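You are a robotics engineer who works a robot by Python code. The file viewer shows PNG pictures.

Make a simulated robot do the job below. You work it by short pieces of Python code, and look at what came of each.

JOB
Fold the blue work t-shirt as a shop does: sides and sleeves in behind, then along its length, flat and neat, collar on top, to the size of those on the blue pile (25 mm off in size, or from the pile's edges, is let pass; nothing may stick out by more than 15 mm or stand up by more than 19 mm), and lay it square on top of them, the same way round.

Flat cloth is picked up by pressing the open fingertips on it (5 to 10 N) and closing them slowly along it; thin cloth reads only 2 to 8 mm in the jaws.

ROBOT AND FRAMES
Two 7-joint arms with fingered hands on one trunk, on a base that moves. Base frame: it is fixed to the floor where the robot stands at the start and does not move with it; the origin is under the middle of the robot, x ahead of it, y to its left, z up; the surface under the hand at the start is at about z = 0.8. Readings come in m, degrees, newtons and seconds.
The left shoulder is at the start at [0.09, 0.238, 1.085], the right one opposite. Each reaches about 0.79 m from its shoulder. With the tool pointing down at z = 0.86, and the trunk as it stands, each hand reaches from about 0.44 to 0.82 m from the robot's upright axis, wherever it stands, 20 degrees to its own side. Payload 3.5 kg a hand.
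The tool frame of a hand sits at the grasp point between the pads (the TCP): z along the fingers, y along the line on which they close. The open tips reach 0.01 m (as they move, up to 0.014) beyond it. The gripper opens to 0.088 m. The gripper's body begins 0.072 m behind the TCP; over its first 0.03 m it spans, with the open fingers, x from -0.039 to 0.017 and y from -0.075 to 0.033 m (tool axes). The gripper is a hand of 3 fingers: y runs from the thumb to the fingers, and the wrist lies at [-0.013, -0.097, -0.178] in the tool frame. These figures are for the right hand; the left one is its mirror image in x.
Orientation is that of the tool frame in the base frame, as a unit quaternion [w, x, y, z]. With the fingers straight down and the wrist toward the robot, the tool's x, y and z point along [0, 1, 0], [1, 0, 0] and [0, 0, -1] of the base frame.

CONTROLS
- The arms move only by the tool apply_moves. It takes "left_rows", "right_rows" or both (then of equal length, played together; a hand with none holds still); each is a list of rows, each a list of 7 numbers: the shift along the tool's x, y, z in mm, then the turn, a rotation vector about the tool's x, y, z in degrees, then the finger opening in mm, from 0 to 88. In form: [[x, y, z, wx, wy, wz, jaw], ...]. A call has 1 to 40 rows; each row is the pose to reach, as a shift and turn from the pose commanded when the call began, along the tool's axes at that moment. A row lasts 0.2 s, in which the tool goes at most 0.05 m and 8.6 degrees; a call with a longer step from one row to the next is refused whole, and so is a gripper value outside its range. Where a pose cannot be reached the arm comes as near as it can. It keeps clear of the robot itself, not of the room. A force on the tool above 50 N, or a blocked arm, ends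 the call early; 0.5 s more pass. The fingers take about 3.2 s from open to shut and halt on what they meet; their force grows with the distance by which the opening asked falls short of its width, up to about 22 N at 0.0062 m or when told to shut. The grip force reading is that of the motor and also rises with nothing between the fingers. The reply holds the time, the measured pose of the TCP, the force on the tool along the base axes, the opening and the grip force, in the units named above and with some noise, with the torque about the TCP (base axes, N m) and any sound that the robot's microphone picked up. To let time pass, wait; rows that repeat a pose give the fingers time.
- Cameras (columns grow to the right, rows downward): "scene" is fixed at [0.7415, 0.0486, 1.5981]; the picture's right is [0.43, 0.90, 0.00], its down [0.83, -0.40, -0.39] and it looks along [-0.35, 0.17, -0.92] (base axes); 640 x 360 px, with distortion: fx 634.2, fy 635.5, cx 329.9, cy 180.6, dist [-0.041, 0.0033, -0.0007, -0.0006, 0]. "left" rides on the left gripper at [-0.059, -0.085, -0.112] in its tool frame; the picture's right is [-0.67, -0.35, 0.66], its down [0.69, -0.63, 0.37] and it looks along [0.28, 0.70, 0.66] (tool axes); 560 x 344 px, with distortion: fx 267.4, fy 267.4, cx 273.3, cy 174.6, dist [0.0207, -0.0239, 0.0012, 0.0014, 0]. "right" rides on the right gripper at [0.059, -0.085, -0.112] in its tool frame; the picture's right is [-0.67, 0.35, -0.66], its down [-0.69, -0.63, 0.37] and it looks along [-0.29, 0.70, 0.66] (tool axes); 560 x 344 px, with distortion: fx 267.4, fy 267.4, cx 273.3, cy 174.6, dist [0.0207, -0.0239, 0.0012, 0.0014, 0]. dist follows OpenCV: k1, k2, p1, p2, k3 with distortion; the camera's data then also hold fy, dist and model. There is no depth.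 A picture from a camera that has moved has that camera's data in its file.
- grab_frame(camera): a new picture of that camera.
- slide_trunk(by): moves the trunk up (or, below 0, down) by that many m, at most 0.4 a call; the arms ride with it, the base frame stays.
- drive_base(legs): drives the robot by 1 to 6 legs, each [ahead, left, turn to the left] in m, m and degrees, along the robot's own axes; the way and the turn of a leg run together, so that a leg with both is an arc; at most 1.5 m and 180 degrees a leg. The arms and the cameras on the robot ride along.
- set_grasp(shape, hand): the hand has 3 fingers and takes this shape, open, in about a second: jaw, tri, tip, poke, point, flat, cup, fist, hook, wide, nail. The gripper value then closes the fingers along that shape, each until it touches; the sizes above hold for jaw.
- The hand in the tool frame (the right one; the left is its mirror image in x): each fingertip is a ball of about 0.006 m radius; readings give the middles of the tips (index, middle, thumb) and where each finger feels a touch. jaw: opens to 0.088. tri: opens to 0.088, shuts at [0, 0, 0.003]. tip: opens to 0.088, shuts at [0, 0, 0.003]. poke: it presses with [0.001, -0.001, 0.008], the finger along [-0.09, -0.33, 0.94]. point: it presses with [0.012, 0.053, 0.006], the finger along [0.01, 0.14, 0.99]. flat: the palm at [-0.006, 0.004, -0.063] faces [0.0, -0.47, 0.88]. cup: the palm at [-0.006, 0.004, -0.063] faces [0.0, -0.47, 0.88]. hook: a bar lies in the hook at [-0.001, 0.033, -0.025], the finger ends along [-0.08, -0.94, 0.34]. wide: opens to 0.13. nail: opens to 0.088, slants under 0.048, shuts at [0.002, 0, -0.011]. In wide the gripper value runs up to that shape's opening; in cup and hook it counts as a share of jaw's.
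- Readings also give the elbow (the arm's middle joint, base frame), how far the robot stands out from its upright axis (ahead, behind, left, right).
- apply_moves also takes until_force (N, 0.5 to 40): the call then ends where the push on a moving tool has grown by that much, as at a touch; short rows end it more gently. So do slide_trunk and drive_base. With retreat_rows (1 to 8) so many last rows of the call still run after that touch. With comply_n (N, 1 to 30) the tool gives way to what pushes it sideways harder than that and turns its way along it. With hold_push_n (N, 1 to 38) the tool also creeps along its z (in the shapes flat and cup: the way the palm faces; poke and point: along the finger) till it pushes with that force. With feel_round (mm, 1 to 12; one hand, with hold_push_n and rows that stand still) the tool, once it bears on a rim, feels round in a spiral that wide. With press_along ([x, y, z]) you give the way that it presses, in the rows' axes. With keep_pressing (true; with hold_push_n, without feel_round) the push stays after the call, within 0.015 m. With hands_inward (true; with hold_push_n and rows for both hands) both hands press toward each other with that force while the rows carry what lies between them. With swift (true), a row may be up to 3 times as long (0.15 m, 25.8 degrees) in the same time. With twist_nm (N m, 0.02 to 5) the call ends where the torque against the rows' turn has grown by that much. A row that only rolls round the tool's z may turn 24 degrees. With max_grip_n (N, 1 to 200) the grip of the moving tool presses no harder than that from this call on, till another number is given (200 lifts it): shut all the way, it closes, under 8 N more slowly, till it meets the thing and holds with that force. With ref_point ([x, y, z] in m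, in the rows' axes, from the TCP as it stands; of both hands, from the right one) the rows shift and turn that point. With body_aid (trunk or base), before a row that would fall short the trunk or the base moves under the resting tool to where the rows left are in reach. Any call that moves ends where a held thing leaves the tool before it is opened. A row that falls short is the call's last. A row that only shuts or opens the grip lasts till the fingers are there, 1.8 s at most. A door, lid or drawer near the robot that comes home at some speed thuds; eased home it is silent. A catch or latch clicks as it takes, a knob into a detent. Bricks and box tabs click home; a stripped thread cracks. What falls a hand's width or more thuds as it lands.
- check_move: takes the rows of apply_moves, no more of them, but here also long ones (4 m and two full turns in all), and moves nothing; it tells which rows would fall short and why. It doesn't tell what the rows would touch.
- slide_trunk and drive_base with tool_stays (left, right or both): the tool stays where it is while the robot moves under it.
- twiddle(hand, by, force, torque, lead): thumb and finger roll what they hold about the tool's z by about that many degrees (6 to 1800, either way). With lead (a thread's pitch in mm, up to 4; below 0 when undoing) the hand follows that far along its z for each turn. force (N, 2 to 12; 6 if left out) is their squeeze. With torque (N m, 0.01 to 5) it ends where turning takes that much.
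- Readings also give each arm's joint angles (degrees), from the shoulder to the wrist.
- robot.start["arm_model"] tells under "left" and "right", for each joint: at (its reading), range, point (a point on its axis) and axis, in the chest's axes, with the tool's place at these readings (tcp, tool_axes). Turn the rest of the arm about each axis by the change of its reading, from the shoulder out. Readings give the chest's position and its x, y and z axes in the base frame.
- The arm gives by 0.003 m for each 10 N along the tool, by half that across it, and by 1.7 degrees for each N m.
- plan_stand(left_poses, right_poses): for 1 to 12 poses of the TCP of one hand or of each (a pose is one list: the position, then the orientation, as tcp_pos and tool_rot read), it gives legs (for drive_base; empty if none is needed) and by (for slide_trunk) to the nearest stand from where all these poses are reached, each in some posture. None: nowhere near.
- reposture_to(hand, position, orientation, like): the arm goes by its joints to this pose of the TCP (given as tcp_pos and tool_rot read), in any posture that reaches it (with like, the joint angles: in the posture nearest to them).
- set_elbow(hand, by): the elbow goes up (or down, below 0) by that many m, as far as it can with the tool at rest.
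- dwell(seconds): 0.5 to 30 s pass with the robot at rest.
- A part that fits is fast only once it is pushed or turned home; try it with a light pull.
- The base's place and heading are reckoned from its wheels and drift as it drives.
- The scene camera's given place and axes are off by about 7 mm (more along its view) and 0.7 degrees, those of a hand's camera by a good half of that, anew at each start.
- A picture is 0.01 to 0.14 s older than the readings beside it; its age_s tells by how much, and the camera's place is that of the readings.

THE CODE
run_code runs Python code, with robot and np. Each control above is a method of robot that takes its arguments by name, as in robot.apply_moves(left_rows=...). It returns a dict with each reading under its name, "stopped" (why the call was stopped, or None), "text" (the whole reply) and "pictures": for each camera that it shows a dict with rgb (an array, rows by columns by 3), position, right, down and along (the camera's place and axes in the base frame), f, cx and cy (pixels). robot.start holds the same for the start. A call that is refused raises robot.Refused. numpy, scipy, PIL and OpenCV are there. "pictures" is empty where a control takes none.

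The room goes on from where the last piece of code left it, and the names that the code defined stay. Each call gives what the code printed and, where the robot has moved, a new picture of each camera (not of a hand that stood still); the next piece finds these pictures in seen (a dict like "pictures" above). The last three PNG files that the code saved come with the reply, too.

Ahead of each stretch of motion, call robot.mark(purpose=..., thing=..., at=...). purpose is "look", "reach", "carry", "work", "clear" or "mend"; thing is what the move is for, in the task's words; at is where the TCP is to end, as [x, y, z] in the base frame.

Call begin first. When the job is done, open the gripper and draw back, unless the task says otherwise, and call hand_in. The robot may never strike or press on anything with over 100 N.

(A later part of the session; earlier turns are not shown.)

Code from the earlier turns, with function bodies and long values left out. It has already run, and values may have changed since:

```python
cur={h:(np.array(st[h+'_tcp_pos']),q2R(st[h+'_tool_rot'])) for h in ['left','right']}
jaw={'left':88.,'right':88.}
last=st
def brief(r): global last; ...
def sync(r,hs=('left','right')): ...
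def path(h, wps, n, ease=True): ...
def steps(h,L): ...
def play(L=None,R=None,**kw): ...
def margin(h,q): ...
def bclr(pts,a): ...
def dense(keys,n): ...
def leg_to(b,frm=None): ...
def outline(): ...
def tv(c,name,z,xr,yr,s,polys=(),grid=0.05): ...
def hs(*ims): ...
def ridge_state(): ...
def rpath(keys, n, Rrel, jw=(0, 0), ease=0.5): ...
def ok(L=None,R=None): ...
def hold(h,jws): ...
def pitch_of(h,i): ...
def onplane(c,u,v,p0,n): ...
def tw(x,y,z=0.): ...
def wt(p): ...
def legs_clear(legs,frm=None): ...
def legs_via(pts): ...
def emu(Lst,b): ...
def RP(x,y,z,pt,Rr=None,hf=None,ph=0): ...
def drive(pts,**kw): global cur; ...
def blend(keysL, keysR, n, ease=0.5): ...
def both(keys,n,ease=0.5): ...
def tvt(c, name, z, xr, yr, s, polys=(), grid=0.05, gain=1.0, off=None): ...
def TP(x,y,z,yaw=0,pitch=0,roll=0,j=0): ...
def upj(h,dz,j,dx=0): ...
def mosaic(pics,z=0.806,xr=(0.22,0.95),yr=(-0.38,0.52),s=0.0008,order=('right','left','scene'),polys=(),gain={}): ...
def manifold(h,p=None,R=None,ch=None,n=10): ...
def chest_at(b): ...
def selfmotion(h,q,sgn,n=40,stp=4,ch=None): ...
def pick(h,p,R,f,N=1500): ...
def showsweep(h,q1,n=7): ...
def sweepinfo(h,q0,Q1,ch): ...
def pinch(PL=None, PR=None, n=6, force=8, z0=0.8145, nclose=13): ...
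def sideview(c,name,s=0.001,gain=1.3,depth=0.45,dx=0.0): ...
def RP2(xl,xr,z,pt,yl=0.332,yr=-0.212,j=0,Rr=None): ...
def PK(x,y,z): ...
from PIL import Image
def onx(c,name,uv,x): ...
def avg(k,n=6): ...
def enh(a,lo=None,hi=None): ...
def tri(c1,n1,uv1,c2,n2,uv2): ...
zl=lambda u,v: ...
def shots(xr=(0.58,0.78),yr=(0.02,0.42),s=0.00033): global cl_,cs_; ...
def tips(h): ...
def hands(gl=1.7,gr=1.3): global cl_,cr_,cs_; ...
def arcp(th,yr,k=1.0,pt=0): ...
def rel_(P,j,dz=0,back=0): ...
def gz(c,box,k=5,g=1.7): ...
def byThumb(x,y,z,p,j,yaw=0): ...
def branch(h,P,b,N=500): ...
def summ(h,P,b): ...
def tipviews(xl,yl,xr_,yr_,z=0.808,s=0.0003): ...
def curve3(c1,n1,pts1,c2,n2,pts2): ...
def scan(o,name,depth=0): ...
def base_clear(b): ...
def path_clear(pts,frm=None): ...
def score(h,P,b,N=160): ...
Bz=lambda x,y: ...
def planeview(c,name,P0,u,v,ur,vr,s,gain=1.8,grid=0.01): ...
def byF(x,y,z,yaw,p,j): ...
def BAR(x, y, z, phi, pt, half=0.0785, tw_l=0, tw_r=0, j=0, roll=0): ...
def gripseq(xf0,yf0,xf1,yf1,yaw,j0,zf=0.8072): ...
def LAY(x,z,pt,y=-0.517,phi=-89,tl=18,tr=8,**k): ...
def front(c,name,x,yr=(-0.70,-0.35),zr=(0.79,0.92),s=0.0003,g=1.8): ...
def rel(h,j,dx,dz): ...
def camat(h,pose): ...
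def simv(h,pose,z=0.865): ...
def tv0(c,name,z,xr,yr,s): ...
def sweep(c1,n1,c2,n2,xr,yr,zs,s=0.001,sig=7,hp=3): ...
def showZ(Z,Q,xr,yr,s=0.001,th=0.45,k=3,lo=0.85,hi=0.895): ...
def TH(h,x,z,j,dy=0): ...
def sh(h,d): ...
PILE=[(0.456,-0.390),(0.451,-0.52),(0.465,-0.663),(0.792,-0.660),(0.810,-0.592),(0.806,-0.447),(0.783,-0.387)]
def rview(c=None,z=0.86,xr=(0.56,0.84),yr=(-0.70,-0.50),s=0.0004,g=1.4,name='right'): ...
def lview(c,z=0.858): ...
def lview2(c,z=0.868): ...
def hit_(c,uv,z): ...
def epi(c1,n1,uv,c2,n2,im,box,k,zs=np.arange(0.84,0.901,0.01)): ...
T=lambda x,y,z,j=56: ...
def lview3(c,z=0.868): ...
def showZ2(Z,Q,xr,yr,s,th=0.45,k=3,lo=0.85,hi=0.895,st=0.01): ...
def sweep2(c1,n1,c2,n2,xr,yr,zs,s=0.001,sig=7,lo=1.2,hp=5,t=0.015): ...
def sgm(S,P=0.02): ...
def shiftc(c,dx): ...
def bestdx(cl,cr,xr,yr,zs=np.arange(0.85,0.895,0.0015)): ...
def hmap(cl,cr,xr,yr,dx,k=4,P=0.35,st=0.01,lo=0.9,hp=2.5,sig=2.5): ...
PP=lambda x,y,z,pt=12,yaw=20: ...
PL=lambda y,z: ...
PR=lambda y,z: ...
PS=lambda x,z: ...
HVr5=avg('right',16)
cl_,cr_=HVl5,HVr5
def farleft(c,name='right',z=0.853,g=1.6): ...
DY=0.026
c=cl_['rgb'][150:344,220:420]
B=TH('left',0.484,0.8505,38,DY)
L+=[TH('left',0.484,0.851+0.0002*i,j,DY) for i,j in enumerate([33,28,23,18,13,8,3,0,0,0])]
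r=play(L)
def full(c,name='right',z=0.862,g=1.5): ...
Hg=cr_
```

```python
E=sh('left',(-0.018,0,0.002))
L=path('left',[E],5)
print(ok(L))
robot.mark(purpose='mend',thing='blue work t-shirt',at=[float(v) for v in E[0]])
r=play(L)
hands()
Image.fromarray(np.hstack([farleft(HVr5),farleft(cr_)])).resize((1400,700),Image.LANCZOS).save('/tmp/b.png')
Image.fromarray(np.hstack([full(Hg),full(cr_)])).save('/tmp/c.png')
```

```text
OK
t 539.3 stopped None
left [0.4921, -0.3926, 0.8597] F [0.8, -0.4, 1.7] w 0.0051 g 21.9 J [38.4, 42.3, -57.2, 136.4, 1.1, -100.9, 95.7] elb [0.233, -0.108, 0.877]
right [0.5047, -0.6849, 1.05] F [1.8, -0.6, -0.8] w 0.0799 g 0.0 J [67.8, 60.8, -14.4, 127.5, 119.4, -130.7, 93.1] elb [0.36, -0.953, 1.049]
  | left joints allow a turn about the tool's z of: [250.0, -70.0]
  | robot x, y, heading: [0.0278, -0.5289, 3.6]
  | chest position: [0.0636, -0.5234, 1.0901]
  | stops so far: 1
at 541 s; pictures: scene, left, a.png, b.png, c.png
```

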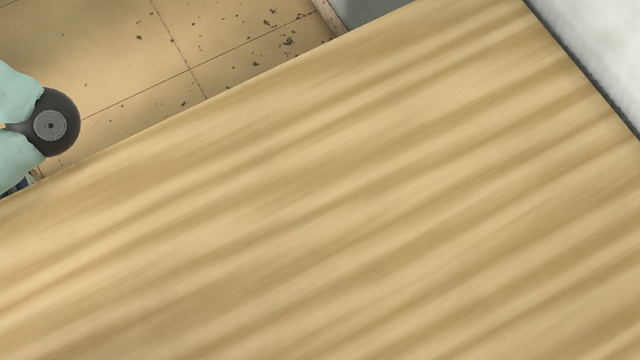

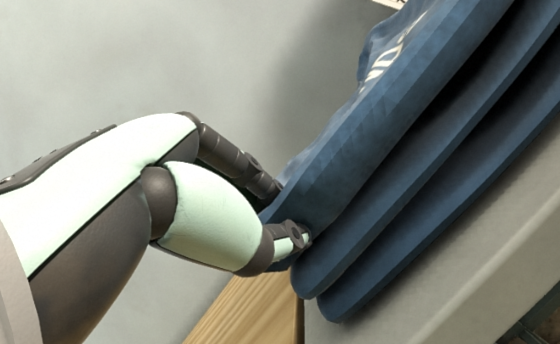

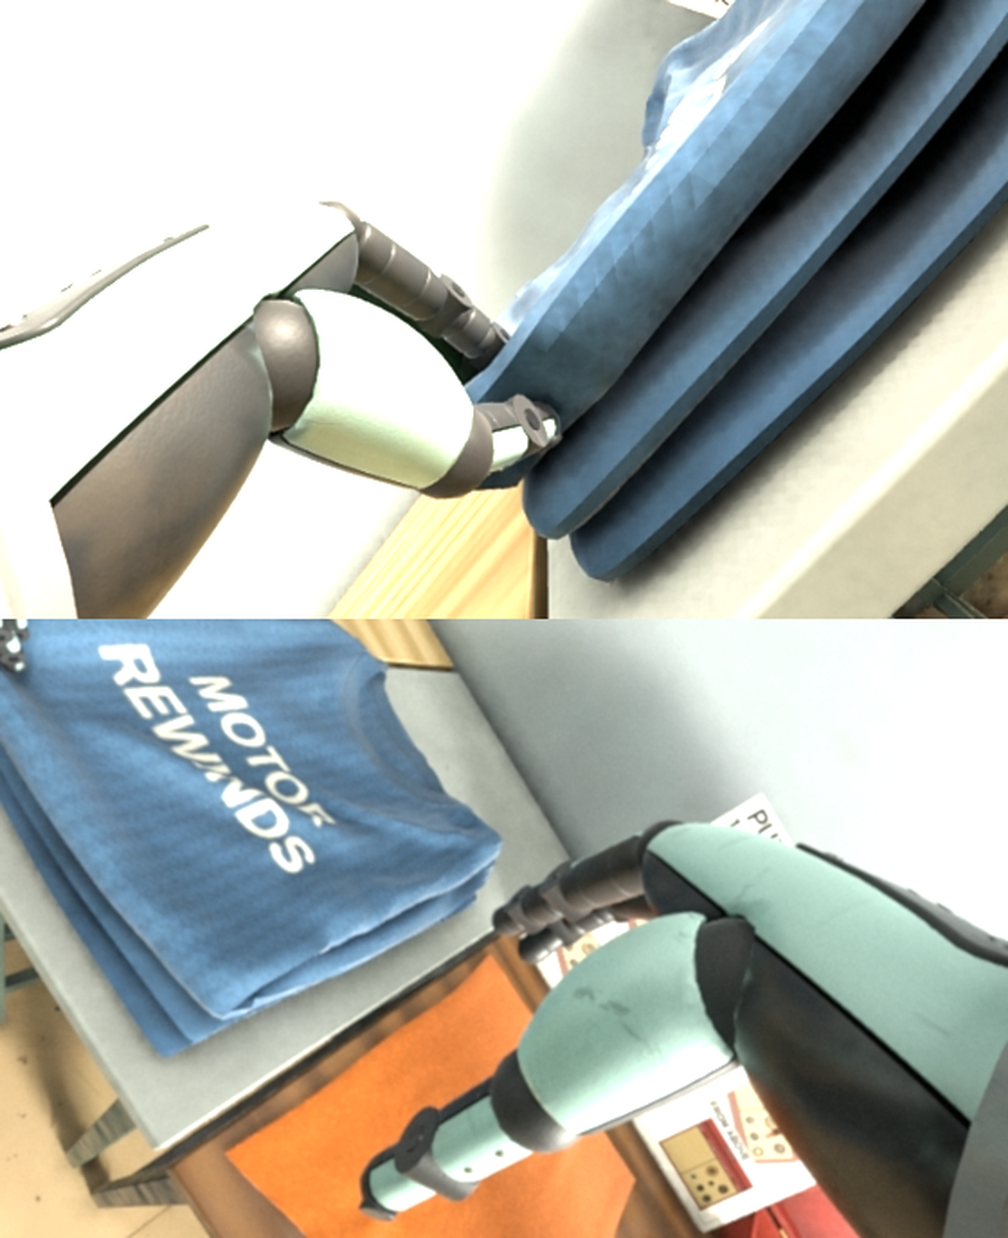

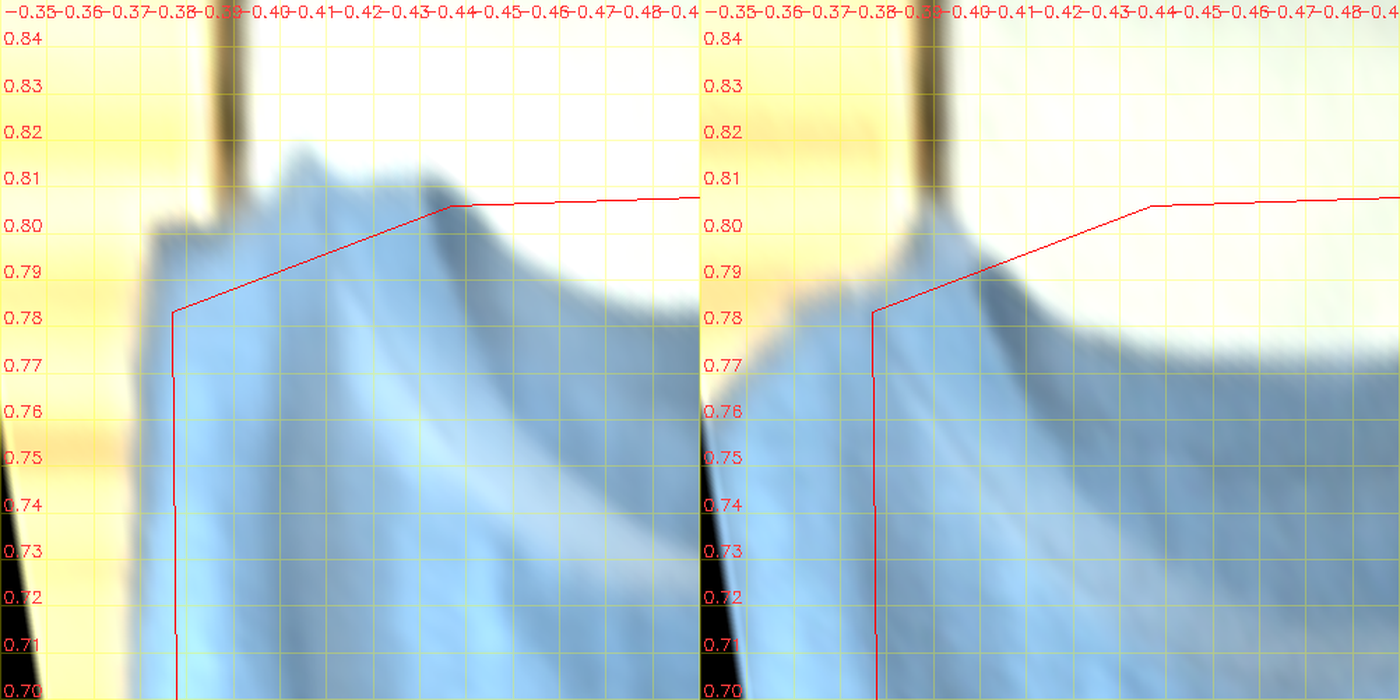

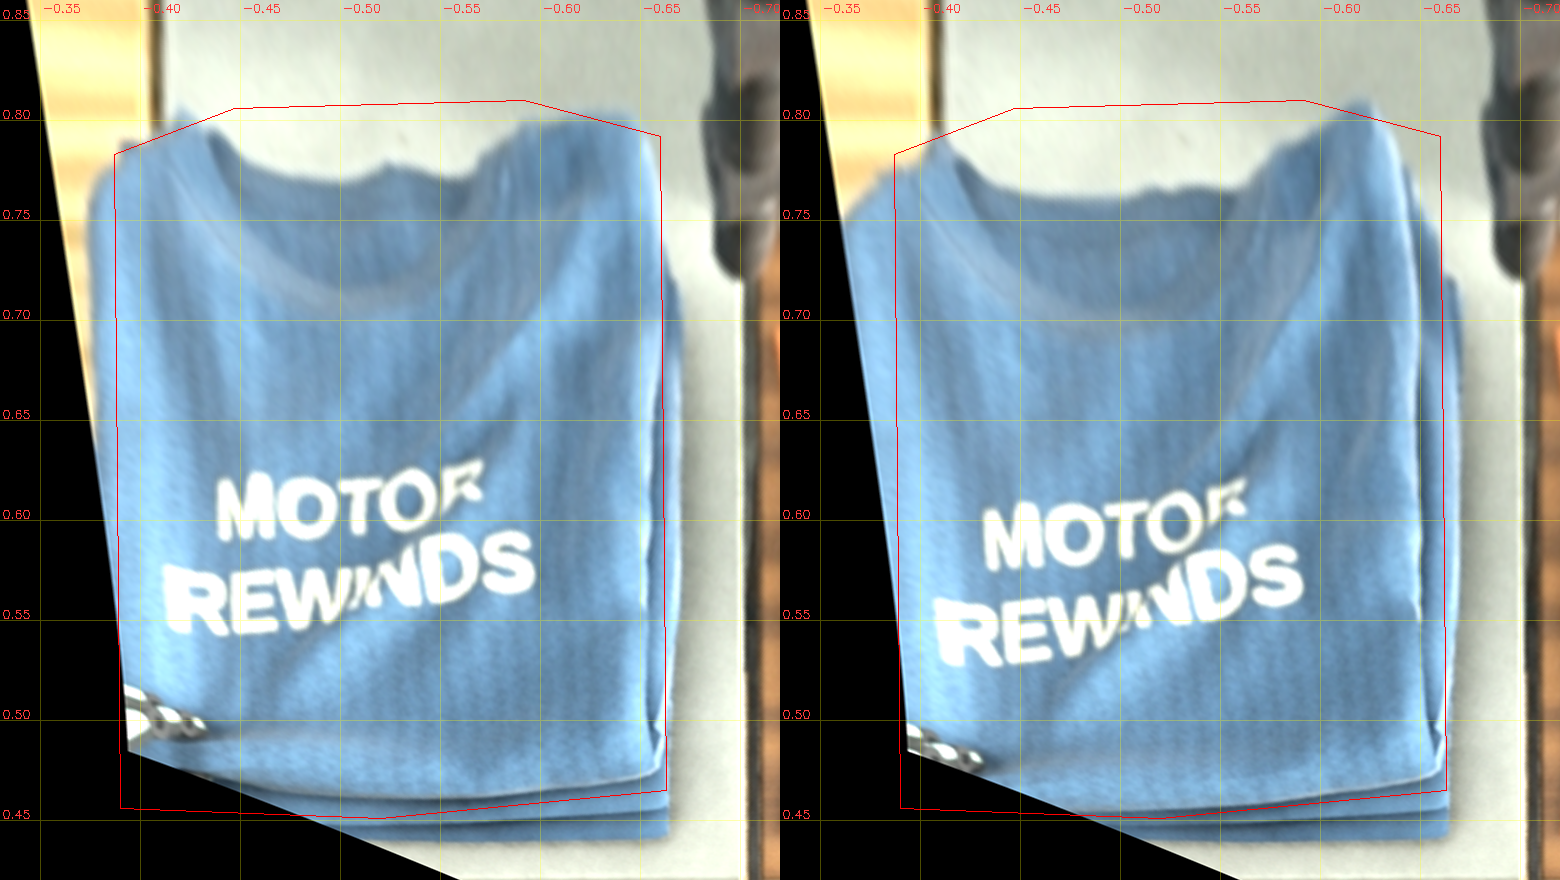

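```python
cur0=dict(cur)
L=[rel('left',j,dx,dz) for j,dx,dz in [(9,0,-0.001),(14,0,-0.002),(19,0,-0.002),(24,0,-0.002),(29,-0.002,-0.002),(34,-0.006,-0.002),(39,-0.012,-0.002),(44,-0.020,-0.002),(48,-0.029,-0.001),(50,-0.036,0.004)]]
print(ok(L),steps('left',L), wt(L[-1][0]))
sv=(cur['left'],jaw['left'])
cur['left']=(L[-1][0],L[-1][1]); jaw['left']=50
L2=path('left',[TP(0.458,-0.415,0.91,-9,36,0,50),TP(0.485,-0.39,0.97,-12,18,0,45),TP(0.52,-0.345,1.02,-19,1,0,40)],12)
cur['left'],jaw['left']=sv
print(ok(L+L2),steps('left',L+L2))
```

```text
OK (np.float64(0.008425011983984881), np.float64(0.0)) [ 0.45156458 -0.42328644  0.88134858]
left (row 19: the arm would meet the robot's body; short by 0.017 m and 4.0 degr (np.float64(0.01894834112497765), np.float64(4.7742752877417285))
at 541 s; pictures: scene
```

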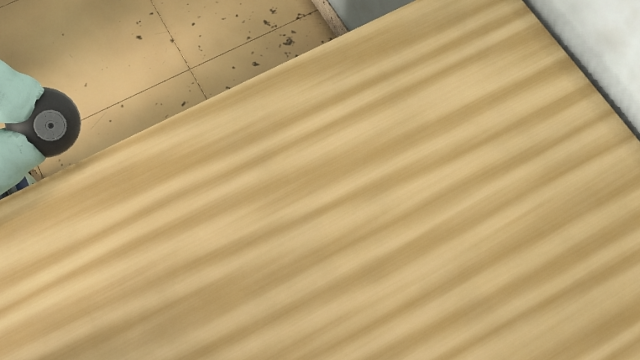

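```python
sv=(cur['left'],jaw['left'])
for wps in ([TP(0.462,-0.412,0.91,-9,36,0,50),TP(0.505,-0.37,0.97,-12,20,0,45),TP(0.56,-0.33,1.02,-19,1,0,40)],
            [TP(0.462,-0.412,0.91,-9,36,0,50),TP(0.50,-0.36,0.97,-12,22,0,45),TP(0.55,-0.32,1.02,-19,3,0,40)],
            [TP(0.462,-0.412,0.91,-9,36,0,50),TP(0.52,-0.37,0.96,-12,22,0,45),TP(0.58,-0.33,1.0,-19,5,0,40)]):
    cur['left']=(L[-1][0],L[-1][1]); jaw['left']=50
    L2=path('left',wps,12)
    cur['left'],jaw['left']=sv
    print(ok(L+L2),steps('left',L+L2))
```

```text
OK (np.float64(0.02392417068862861), np.float64(4.734270137177114))
OK (np.float64(0.025458248513174995), np.float64(4.719630528482085))
OK (np.float64(0.02543824365775458), np.float64(4.38132702000874))
at 541 s; pictures: scene
```

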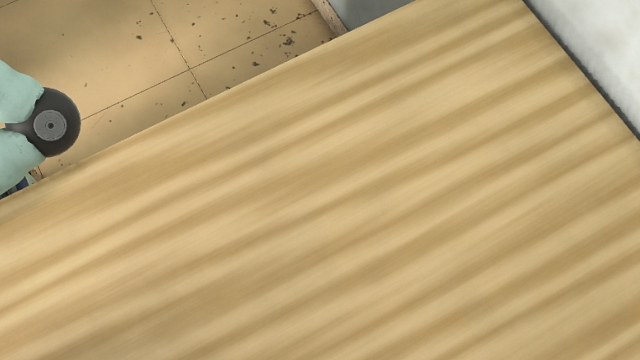

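```python
sv=(cur['left'],jaw['left'])
cur['left']=(L[-1][0],L[-1][1]); jaw['left']=50
L2=path('left',[TP(0.462,-0.412,0.91,-9,36,0,50),TP(0.50,-0.36,0.97,-12,22,0,45),TP(0.55,-0.315,1.02,-19,3,0,40)],12)
cur['left'],jaw['left']=sv
print(ok(L+L2))
robot.mark(purpose='clear',thing='blue work t-shirt',at=[float(v) for v in L2[-1][0]])
r=play(L+L2)
hands()
def full2(c,name='right',z=0.862,g=1.5): return tvt(c,name,z,(0.42,0.86),(-0.71,-0.32),0.0005,polys=[PILE],gain=g,grid=0.05)
Image.fromarray(np.hstack([full2(cl_,'left',g=1.6),full2(cr_)])).save('/tmp/c.png')
```

```text
OK
t 544.3 stopped stopped in row 17 (left hand): the arm was blocked (forearm on something outside); the commanded pose is now the measured one
left [0.5044, -0.3514, 0.9442] F [-1.2, -0.4, 2.0] w 0.034 g 10.0 J [34.7, 25.8, -13.8, 141.9, 47.1, -113.8, 66.1] elb [0.233, -0.168, 0.839]
right [0.5042, -0.6849, 1.0501] F [1.2, -1.5, 0.0] w 0.0799 g 0.0 J [67.9, 60.8, -14.5, 127.4, 119.4, -130.7, 93.0] elb [0.361, -0.952, 1.048]
  | left joints allow a turn about the tool's z of: [310.0, -60.0]
  | the left forearm leant on something, up to 33 N
  | robot x, y, heading: [0.0278, -0.5289, 3.6]
  | chest position: [0.0626, -0.5235, 1.0897]
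  | stops so far: 2
  | stopped in row 17 (left hand): the arm was blocked (forearm on something outside); the commanded pose is now the measured one
at 545 s; pictures: scene, left, a.png, c.png
```

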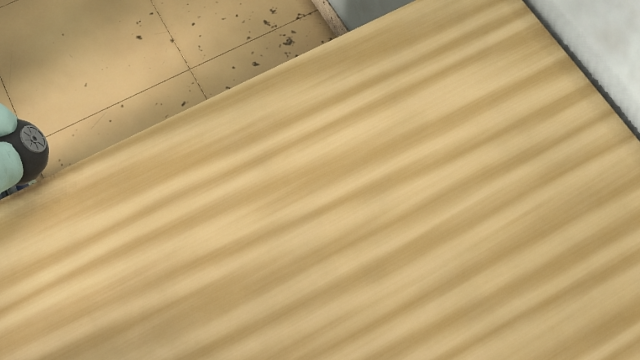

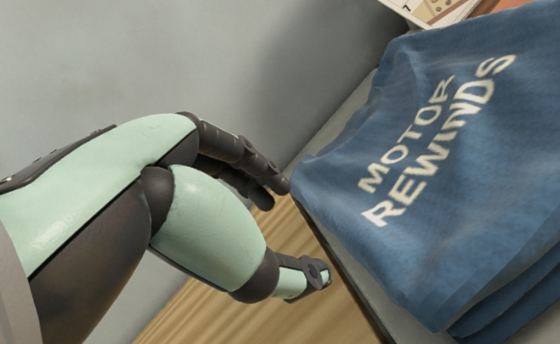

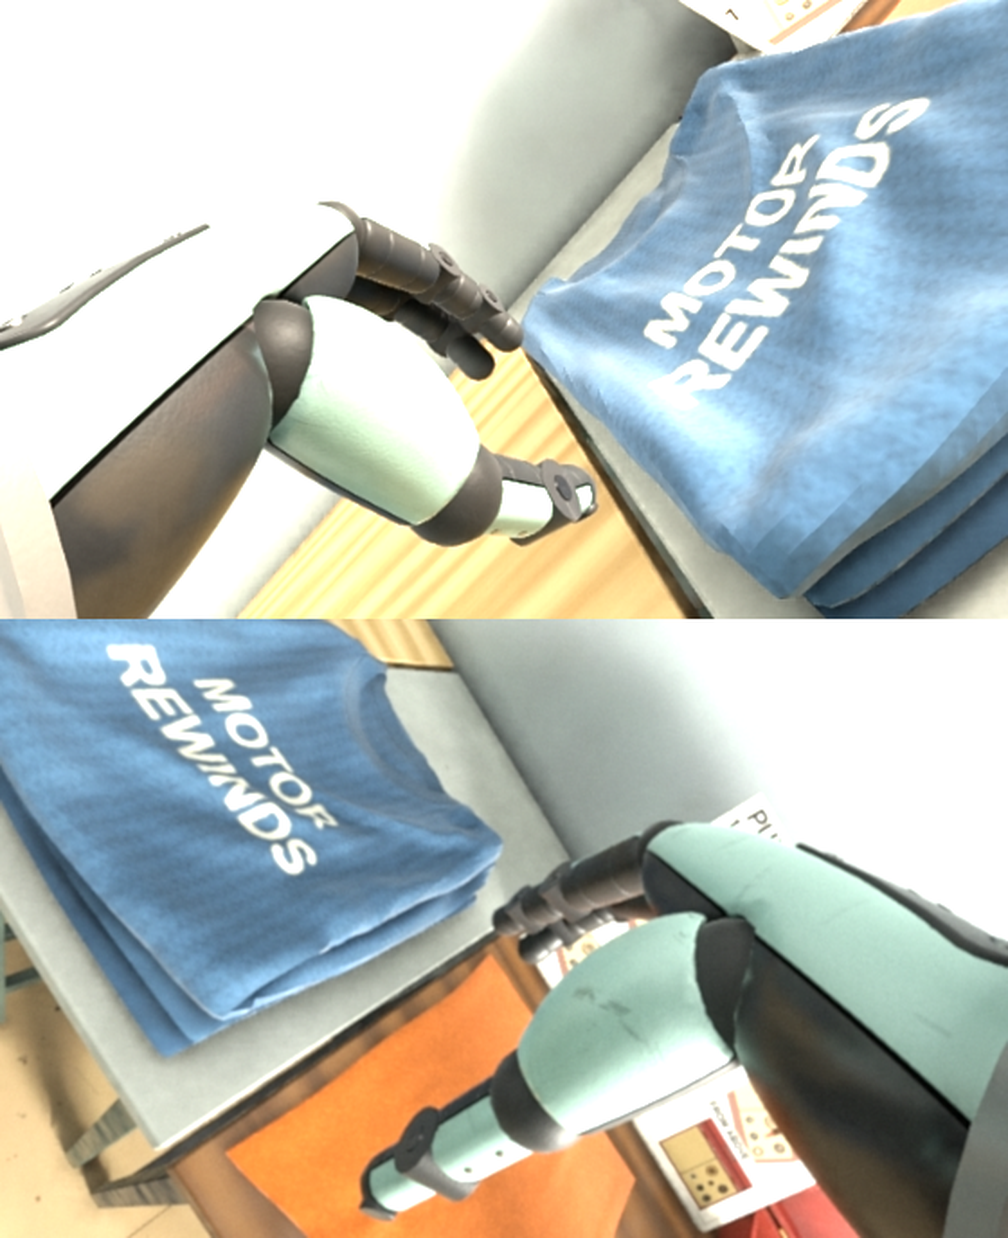

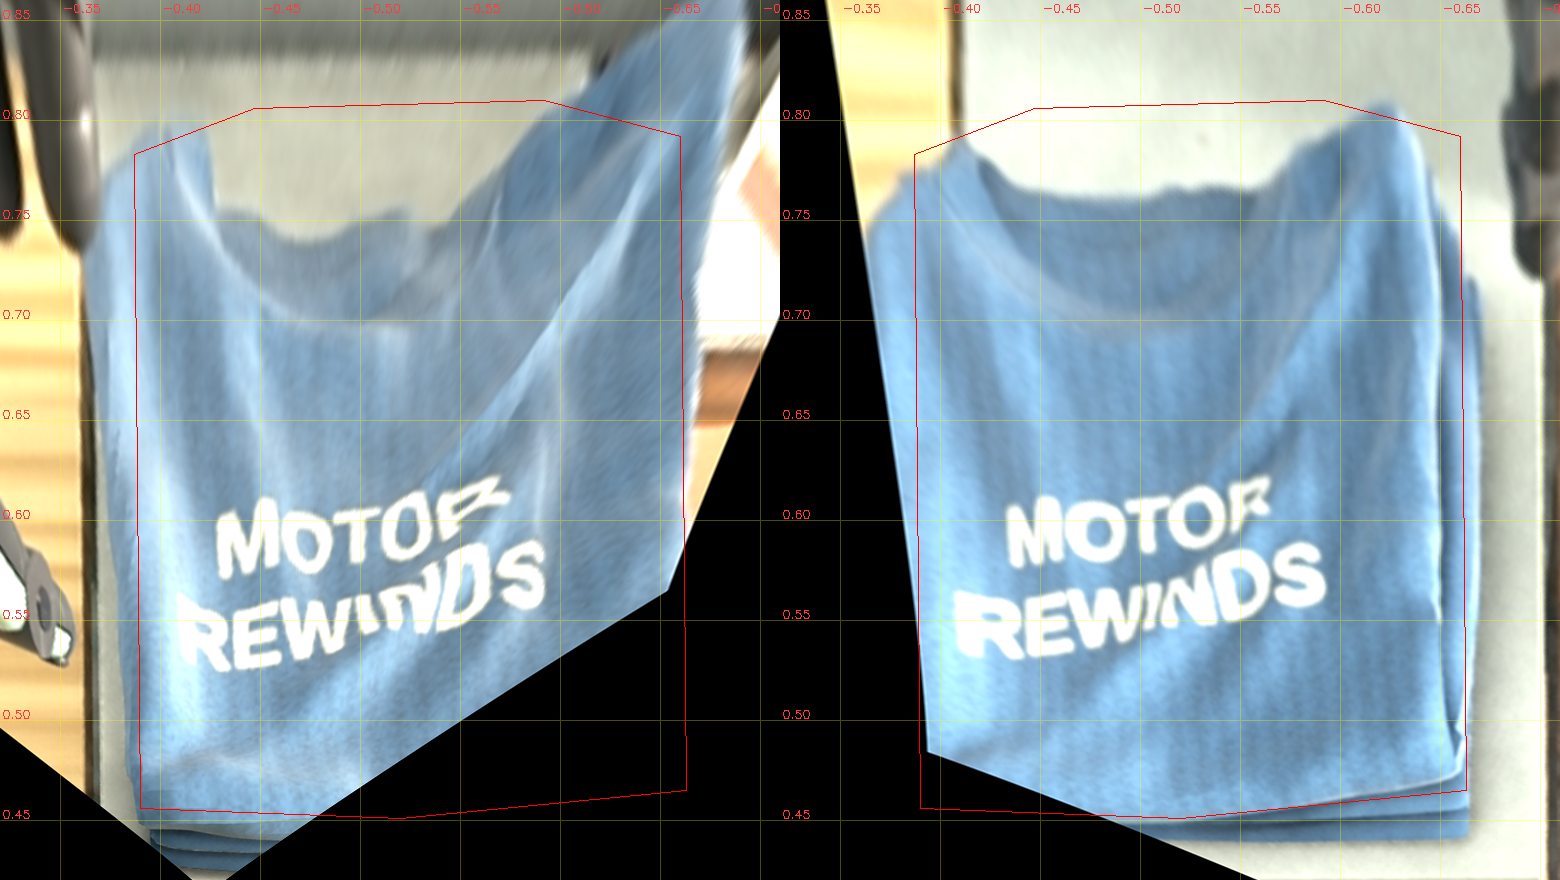

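```python
print(r['text'])
print(cur['left'],jaw)
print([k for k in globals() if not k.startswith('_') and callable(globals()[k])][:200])
```

```text
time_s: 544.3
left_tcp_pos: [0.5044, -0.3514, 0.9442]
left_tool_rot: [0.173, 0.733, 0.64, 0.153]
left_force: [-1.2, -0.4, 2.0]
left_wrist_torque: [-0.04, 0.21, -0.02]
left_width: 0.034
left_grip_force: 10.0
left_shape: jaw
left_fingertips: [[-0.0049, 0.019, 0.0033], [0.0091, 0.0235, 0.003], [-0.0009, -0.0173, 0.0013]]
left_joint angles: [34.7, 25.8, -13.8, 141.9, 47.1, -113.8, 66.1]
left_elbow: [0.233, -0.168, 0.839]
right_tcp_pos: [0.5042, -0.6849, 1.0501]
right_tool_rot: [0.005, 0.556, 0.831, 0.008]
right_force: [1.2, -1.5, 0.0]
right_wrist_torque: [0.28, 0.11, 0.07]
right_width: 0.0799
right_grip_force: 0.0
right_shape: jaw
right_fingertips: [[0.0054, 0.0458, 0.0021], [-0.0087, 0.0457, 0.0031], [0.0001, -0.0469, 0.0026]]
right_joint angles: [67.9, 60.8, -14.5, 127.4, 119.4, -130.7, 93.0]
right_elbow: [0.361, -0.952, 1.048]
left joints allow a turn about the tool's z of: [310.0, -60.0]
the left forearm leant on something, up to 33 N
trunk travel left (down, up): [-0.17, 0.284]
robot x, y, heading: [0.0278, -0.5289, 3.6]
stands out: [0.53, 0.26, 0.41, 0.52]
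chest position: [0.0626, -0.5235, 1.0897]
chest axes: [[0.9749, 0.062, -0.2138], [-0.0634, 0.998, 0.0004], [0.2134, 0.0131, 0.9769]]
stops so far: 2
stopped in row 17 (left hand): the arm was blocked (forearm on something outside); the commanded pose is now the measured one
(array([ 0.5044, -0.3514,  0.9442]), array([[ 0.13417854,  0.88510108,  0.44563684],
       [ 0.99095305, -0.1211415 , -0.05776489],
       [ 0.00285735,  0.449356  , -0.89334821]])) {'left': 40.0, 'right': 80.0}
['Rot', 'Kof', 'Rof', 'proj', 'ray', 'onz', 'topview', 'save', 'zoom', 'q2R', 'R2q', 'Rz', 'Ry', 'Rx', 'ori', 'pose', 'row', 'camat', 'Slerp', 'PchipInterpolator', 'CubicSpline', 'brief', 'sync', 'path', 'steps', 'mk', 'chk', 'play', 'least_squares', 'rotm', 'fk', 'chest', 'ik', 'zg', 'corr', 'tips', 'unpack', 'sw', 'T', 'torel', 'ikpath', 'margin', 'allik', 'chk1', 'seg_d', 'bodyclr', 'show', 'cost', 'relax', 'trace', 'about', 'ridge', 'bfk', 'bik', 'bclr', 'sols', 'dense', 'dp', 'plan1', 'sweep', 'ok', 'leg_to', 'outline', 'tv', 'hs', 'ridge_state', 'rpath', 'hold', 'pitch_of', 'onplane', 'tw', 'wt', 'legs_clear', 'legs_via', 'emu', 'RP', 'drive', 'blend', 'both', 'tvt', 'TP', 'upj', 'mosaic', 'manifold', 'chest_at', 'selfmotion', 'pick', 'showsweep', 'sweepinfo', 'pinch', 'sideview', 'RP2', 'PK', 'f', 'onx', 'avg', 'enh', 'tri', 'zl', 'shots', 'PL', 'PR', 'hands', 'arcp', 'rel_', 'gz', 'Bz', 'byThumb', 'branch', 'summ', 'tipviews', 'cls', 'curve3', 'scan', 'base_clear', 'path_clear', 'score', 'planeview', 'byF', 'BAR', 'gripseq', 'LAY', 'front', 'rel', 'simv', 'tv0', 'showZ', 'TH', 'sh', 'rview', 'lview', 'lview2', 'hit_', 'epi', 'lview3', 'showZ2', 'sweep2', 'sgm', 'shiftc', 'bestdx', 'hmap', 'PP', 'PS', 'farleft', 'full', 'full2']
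at 545 s; pictures: none, as the robot has not moved
```

```python
q=last['left_joint angles']
for sgn in (1,-1):
    print(sgn)
    for qq,el in selfmotion('left',q,sgn,n=40,stp=4)[::3]:
        print('  ',qq.round(),el.round(3),wt(el).round(3),round(margin('left',qq)))
```

```text
1
   [  35.   28.  -15.  142.   48. -113.   69.] [ 0.235 -0.157  0.847] [ 0.226 -0.17   0.847] 2
   [  38.   36.  -19.  142.   49. -111.   76.] [ 0.242 -0.125  0.872] [ 0.235 -0.138  0.872] 2
   [  41.   44.  -24.  142.   50. -108.   82.] [ 0.249 -0.097  0.902] [ 0.243 -0.111  0.902] 2
   [  45.   51.  -29.  143.   50. -104.   89.] [ 0.256 -0.074  0.934] [ 0.251 -0.089  0.934] 1
   [  49.   57.  -35.  143.   50. -101.   95.] [ 0.262 -0.058  0.967] [ 0.258 -0.072  0.967] 1
   [ 55.  63. -42. 143.  49. -98. 100.] [ 0.267 -0.047  1.   ] [ 0.264 -0.062  1.   ] 1
   [ 61.  67. -49. 143.  48. -95. 105.] [ 0.271 -0.04   1.031] [ 0.269 -0.056  1.031] 1
   [ 67.  71. -57. 144.  47. -93. 110.] [ 0.275 -0.038  1.059] [ 0.273 -0.053  1.059] 0
   [ 74.  73. -65. 144.  46. -91. 114.] [ 0.279 -0.038  1.084] [ 0.276 -0.054  1.084] 0
   [ 81.  75. -73. 144.  45. -89. 118.] [ 0.282 -0.04   1.107] [ 0.279 -0.056  1.107] 0
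   [ 89.  76. -82. 144.  43. -87. 122.] [ 0.284 -0.044  1.129] [ 0.281 -0.06   1.129] 0
   [ 96.  76. -90. 144.  42. -85. 125.] [ 0.287 -0.049  1.15 ] [ 0.284 -0.066  1.15 ] 0
   [103.  76. -98. 144.  40. -84. 129.] [ 0.289 -0.056  1.17 ] [ 0.286 -0.073  1.17 ] 0
   [ 111.   75. -107.  144.   39.  -82.  133.] [ 0.292 -0.065  1.19 ] [ 0.288 -0.082  1.19 ] 0
-1
   [  34.   23.  -13.  142.   46. -114.   64.] [ 0.231 -0.181  0.833] [ 0.22  -0.194  0.833] 2
   [  33.   15.   -9.  142.   44. -116.   56.] [ 0.224 -0.219  0.818] [ 0.211 -0.231  0.818] 2
   [  32.    7.   -6.  142.   42. -117.   48.] [ 0.217 -0.257  0.808] [ 0.202 -0.269  0.808] 2
   [  31.   -1.   -3.  142.   39. -117.   40.] [ 0.211 -0.296  0.805] [ 0.194 -0.308  0.805] 2
   [  31.   -8.    0.  142.   36. -117.   32.] [ 0.206 -0.334  0.807] [ 0.187 -0.345  0.807] 2
   [  31.  -16.    3.  142.   32. -116.   24.] [ 0.201 -0.37   0.815] [ 0.18  -0.381  0.815] 2
   [  32.  -23.    7.  142.   29. -114.   16.] [ 0.197 -0.404  0.826] [ 0.174 -0.415  0.826] 0
   [  33.  -30.   11.  142.   26. -113.    7.] [ 0.194 -0.435  0.842] [ 0.169 -0.446  0.842] -7
   [  35.  -36.   15.  142.   22. -110.   -0.] [ 0.192 -0.463  0.861] [ 0.166 -0.473  0.861] -13
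   [  39.  -42.   20.  142.   20. -108.   -8.] [ 0.191 -0.487  0.882] [ 0.163 -0.497  0.882] -19
   [  43.  -47.   27.  142.   17. -106.  -15.] [ 0.19  -0.507  0.904] [ 0.161 -0.517  0.904] -24
   [  48.  -52.   34.  143.   15. -104.  -21.] [ 0.19  -0.522  0.924] [ 0.16  -0.532  0.924] -29
   [  55.  -55.   42.  143.   14. -102.  -26.] [ 0.19  -0.533  0.941] [ 0.16  -0.543  0.941] -32
   [  62.  -57.   50.  143.   13. -101.  -29.] [ 0.191 -0.541  0.956] [ 0.16  -0.551  0.956] -34
at 545 s; pictures: none, as the robot has not moved
```

```python
robot.mark(purpose='mend',thing='left forearm clear of the table',at=[float(v) for v in cur['left'][0]])
r=robot.set_elbow(hand='left',by=0.14)
brief(r); sync(r,['left'])
hands()
```

```text
t 545.5 stopped stopped (left hand): the arm was blocked (forearm on something outside); the commanded pose is now the measured one
left [0.504, -0.3517, 0.9443] F [-1.4, -0.3, 1.8] w 0.0432 g 0.1 J [34.8, 26.0, -14.0, 142.0, 47.2, -113.8, 66.4] elb [0.234, -0.167, 0.84]
right [0.504, -0.6851, 1.0505] F [0.4, -1.7, 0.1] w 0.0799 g 0.1 J [67.9, 60.8, -14.5, 127.4, 119.5, -130.7, 93.1] elb [0.361, -0.952, 1.049]
  | left hand out of reach, approached as far as the arm can: row 1
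  | the left forearm leant on something, up to 18 N
  | robot x, y, heading: [0.0277, -0.5289, 3.6]
  | chest position: [0.0624, -0.5237, 1.0896]
  | stops so far: 3
  | stopped (left hand): the arm was blocked (forearm on something outside); the commanded pose is now the measured one
at 546 s; pictures: scene, a.png
```

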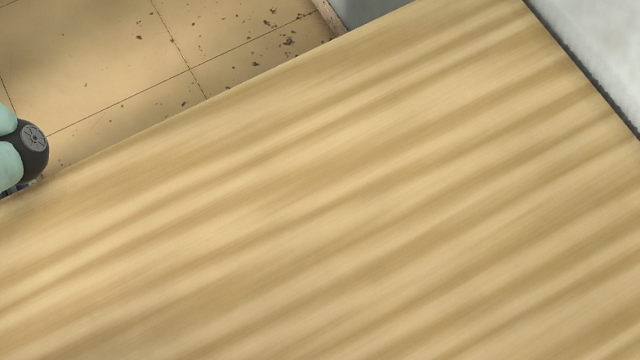

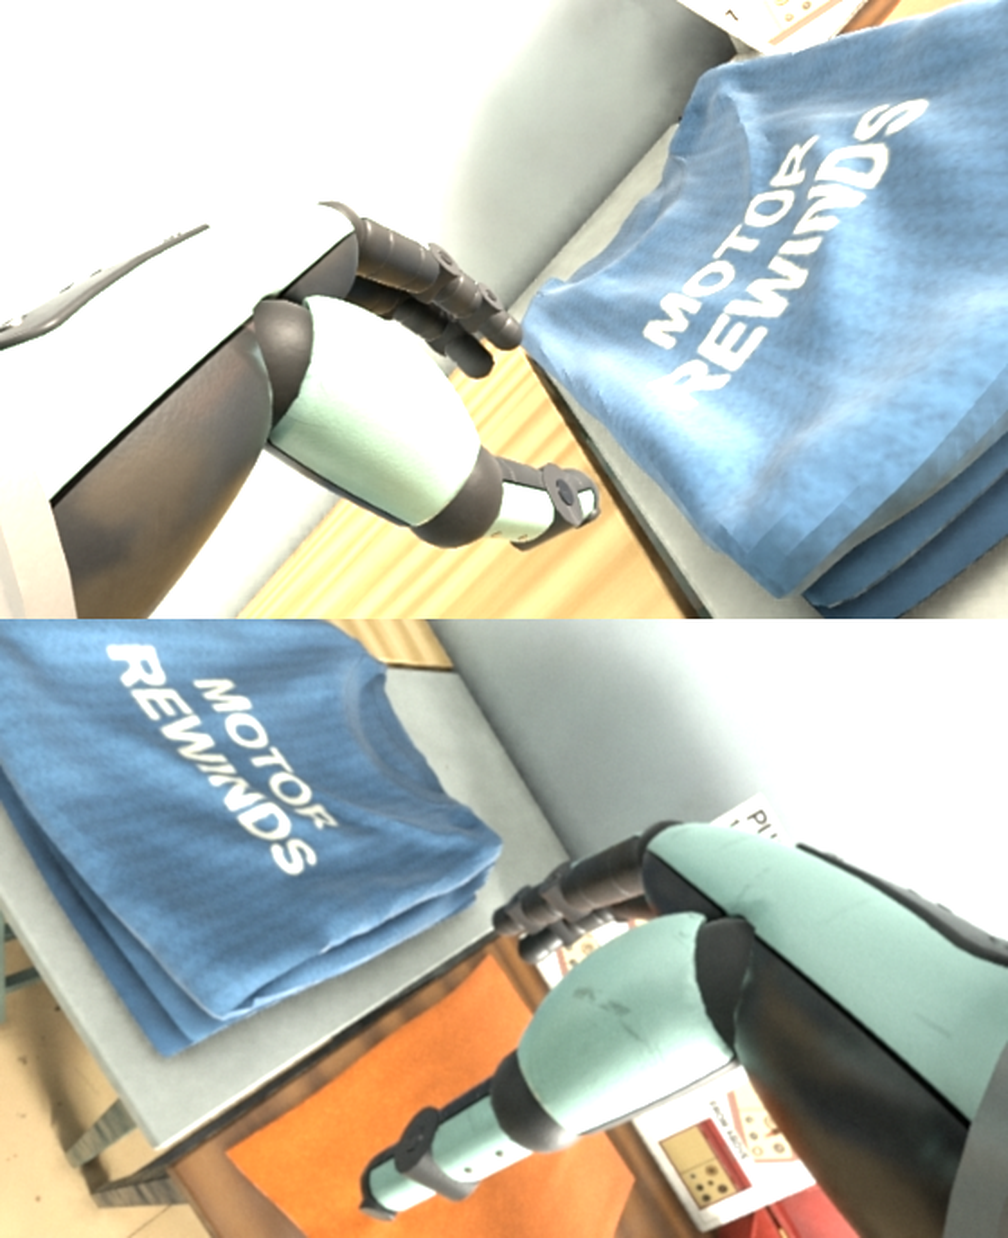

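```python
robot.mark(purpose='mend',thing='left forearm clear of the table',at=[float(v) for v in cur['left'][0]+[0,0,0.05]])
r=robot.slide_trunk(by=0.05)
brief(r); sync(r)
print(r['chest axes'])
hands()
```

```text
t 546.8 stopped None
left [0.5052, -0.3522, 0.9926] F [-1.2, -0.2, -0.3] w 0.0432 g 0.1 J [29.5, 14.1, -9.5, 137.2, 42.0, -110.8, 52.2] elb [0.206, -0.221, 0.875]
right [0.506, -0.6853, 1.099] F [-0.2, -1.5, 0.1] w 0.0799 g 0.1 J [82.9, 78.9, -46.2, 124.6, 108.5, -93.4, 77.0] elb [0.303, -0.988, 1.203]
  | the left forearm leant on something, up to 11 N
  | robot x, y, heading: [0.0277, -0.5289, 3.6]
  | chest position: [0.0438, -0.5251, 1.1433]
  | stops so far: 3
[[0.9869, 0.0628, -0.1485], [-0.0634, 0.998, 0.0008], [0.1482, 0.0086, 0.9889]]
at 547 s; pictures: scene, right, left, a.png
```

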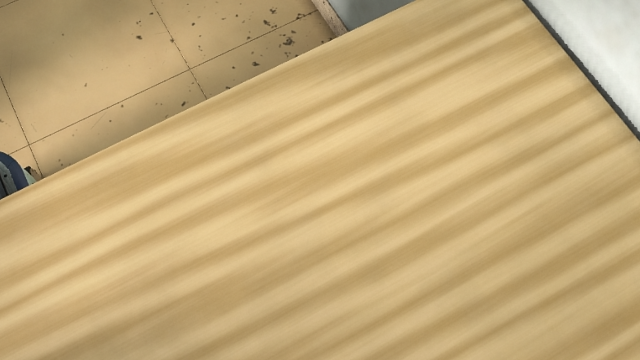

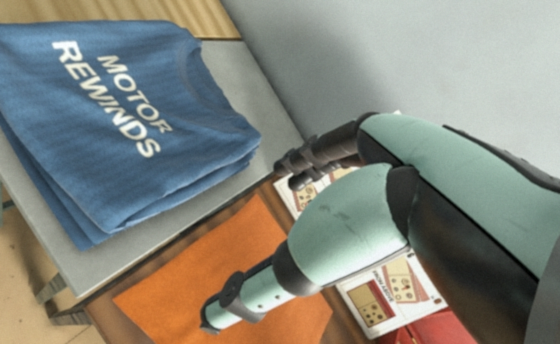

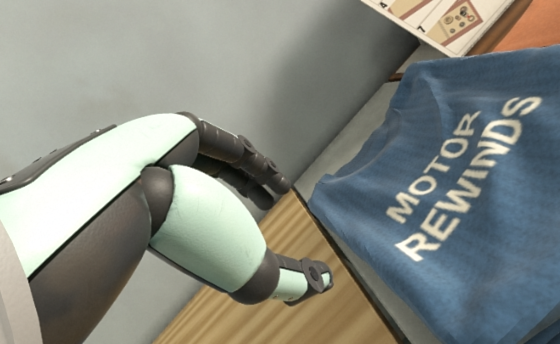

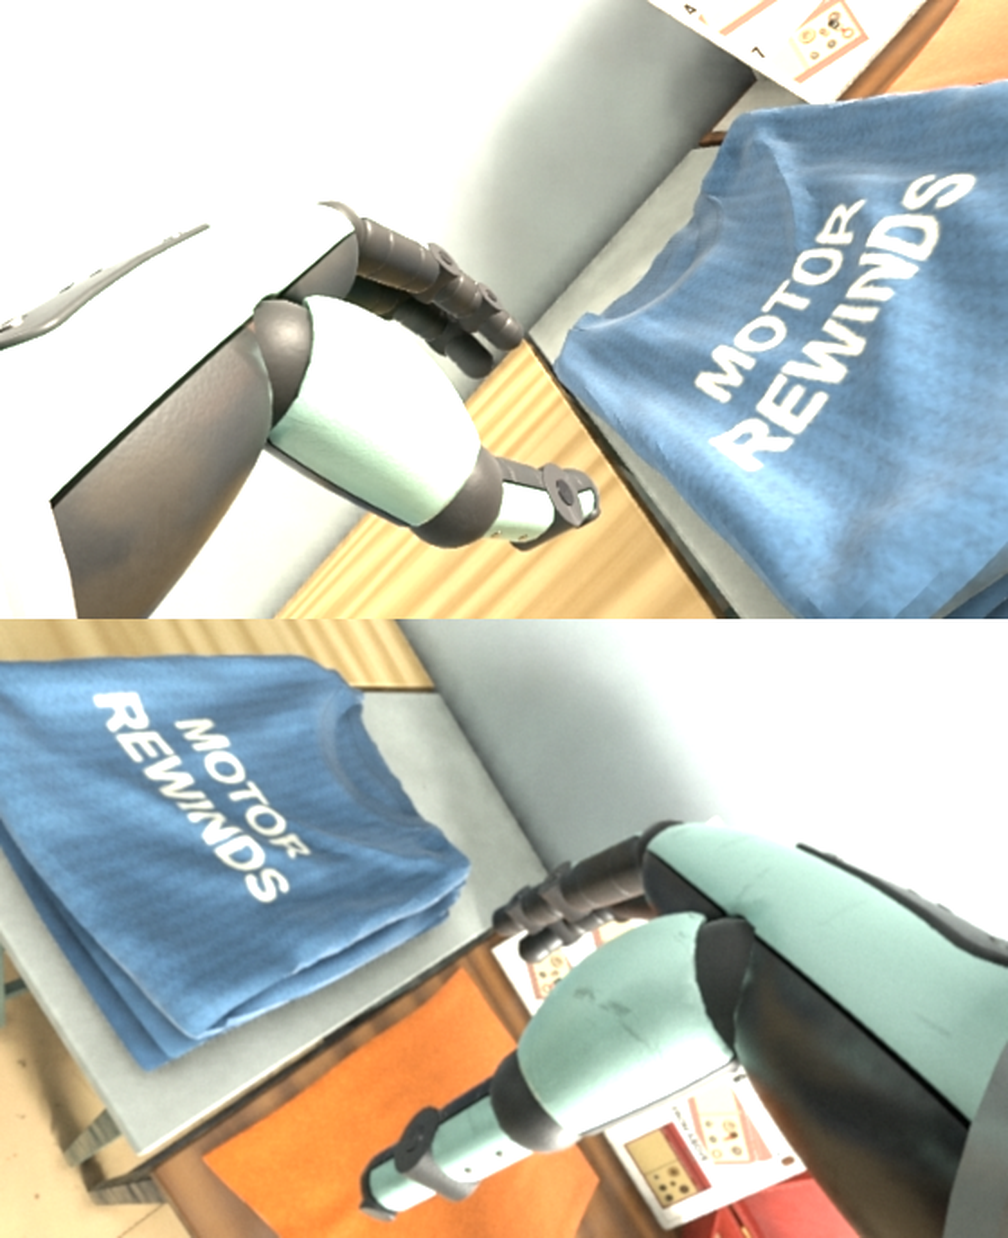

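```python
q=last['left_joint angles']
for qq,el in selfmotion('left',q,1,n=40,stp=4)[::3]:
    print('  ',qq.round(),wt(el).round(3),round(margin('left',qq)))
Image.fromarray(np.hstack([full2(cl_,'left',g=1.6),full2(cr_)])).save('/tmp/c.png')
Sl,Sr=cl_,cr_
dx=bestdx(cl_,cr_,(0.50,0.78),(-0.64,-0.42)); print(dx)
im,Z,Q=hmap(cl_,cr_,(0.44,0.83),(-0.69,-0.35),dx,k=3,lo=1.1,hp=3,sig=3)
Image.fromarray(im).save('/tmp/b.png')
```

```text
[  30.   17.  -11.  137.   43. -110.   55.] [ 0.197 -0.221  0.879] 7
   [  32.   25.  -15.  137.   45. -109.   62.] [ 0.205 -0.185  0.896] 7
   [  34.   33.  -19.  137.   46. -106.   70.] [ 0.214 -0.152  0.919] 7
   [  37.   40.  -23.  138.   47. -104.   76.] [ 0.223 -0.123  0.946] 6
   [  40.   47.  -29.  138.   48. -101.   83.] [ 0.231 -0.099  0.977] 6
   [ 45.  54. -35. 138.  48. -98.  89.] [ 0.239 -0.081  1.01 ] 6
   [ 50.  59. -41. 138.  47. -95.  95.] [ 0.245 -0.069  1.042] 6
   [ 56.  64. -48. 139.  46. -92. 100.] [ 0.251 -0.061  1.073] 5
   [ 62.  67. -56. 139.  45. -89. 105.] [ 0.256 -0.058  1.102] 5
   [ 69.  70. -64. 139.  44. -87. 110.] [ 0.26  -0.057  1.129] 5
   [ 76.  72. -72. 139.  43. -85. 114.] [ 0.263 -0.059  1.153] 5
   [ 83.  73. -80. 140.  42. -83. 118.] [ 0.266 -0.063  1.176] 4
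   [ 90.  73. -89. 140.  40. -81. 122.] [ 0.269 -0.069  1.198] 4
   [ 98.  73. -97. 140.  39. -80. 126.] [ 0.272 -0.076  1.219] 4
[0.533 0.568 0.592 0.589 0.568 0.542 0.518 0.499 0.484 0.473 0.464]
-0.003
at 547 s; pictures: c.png, b.png
```

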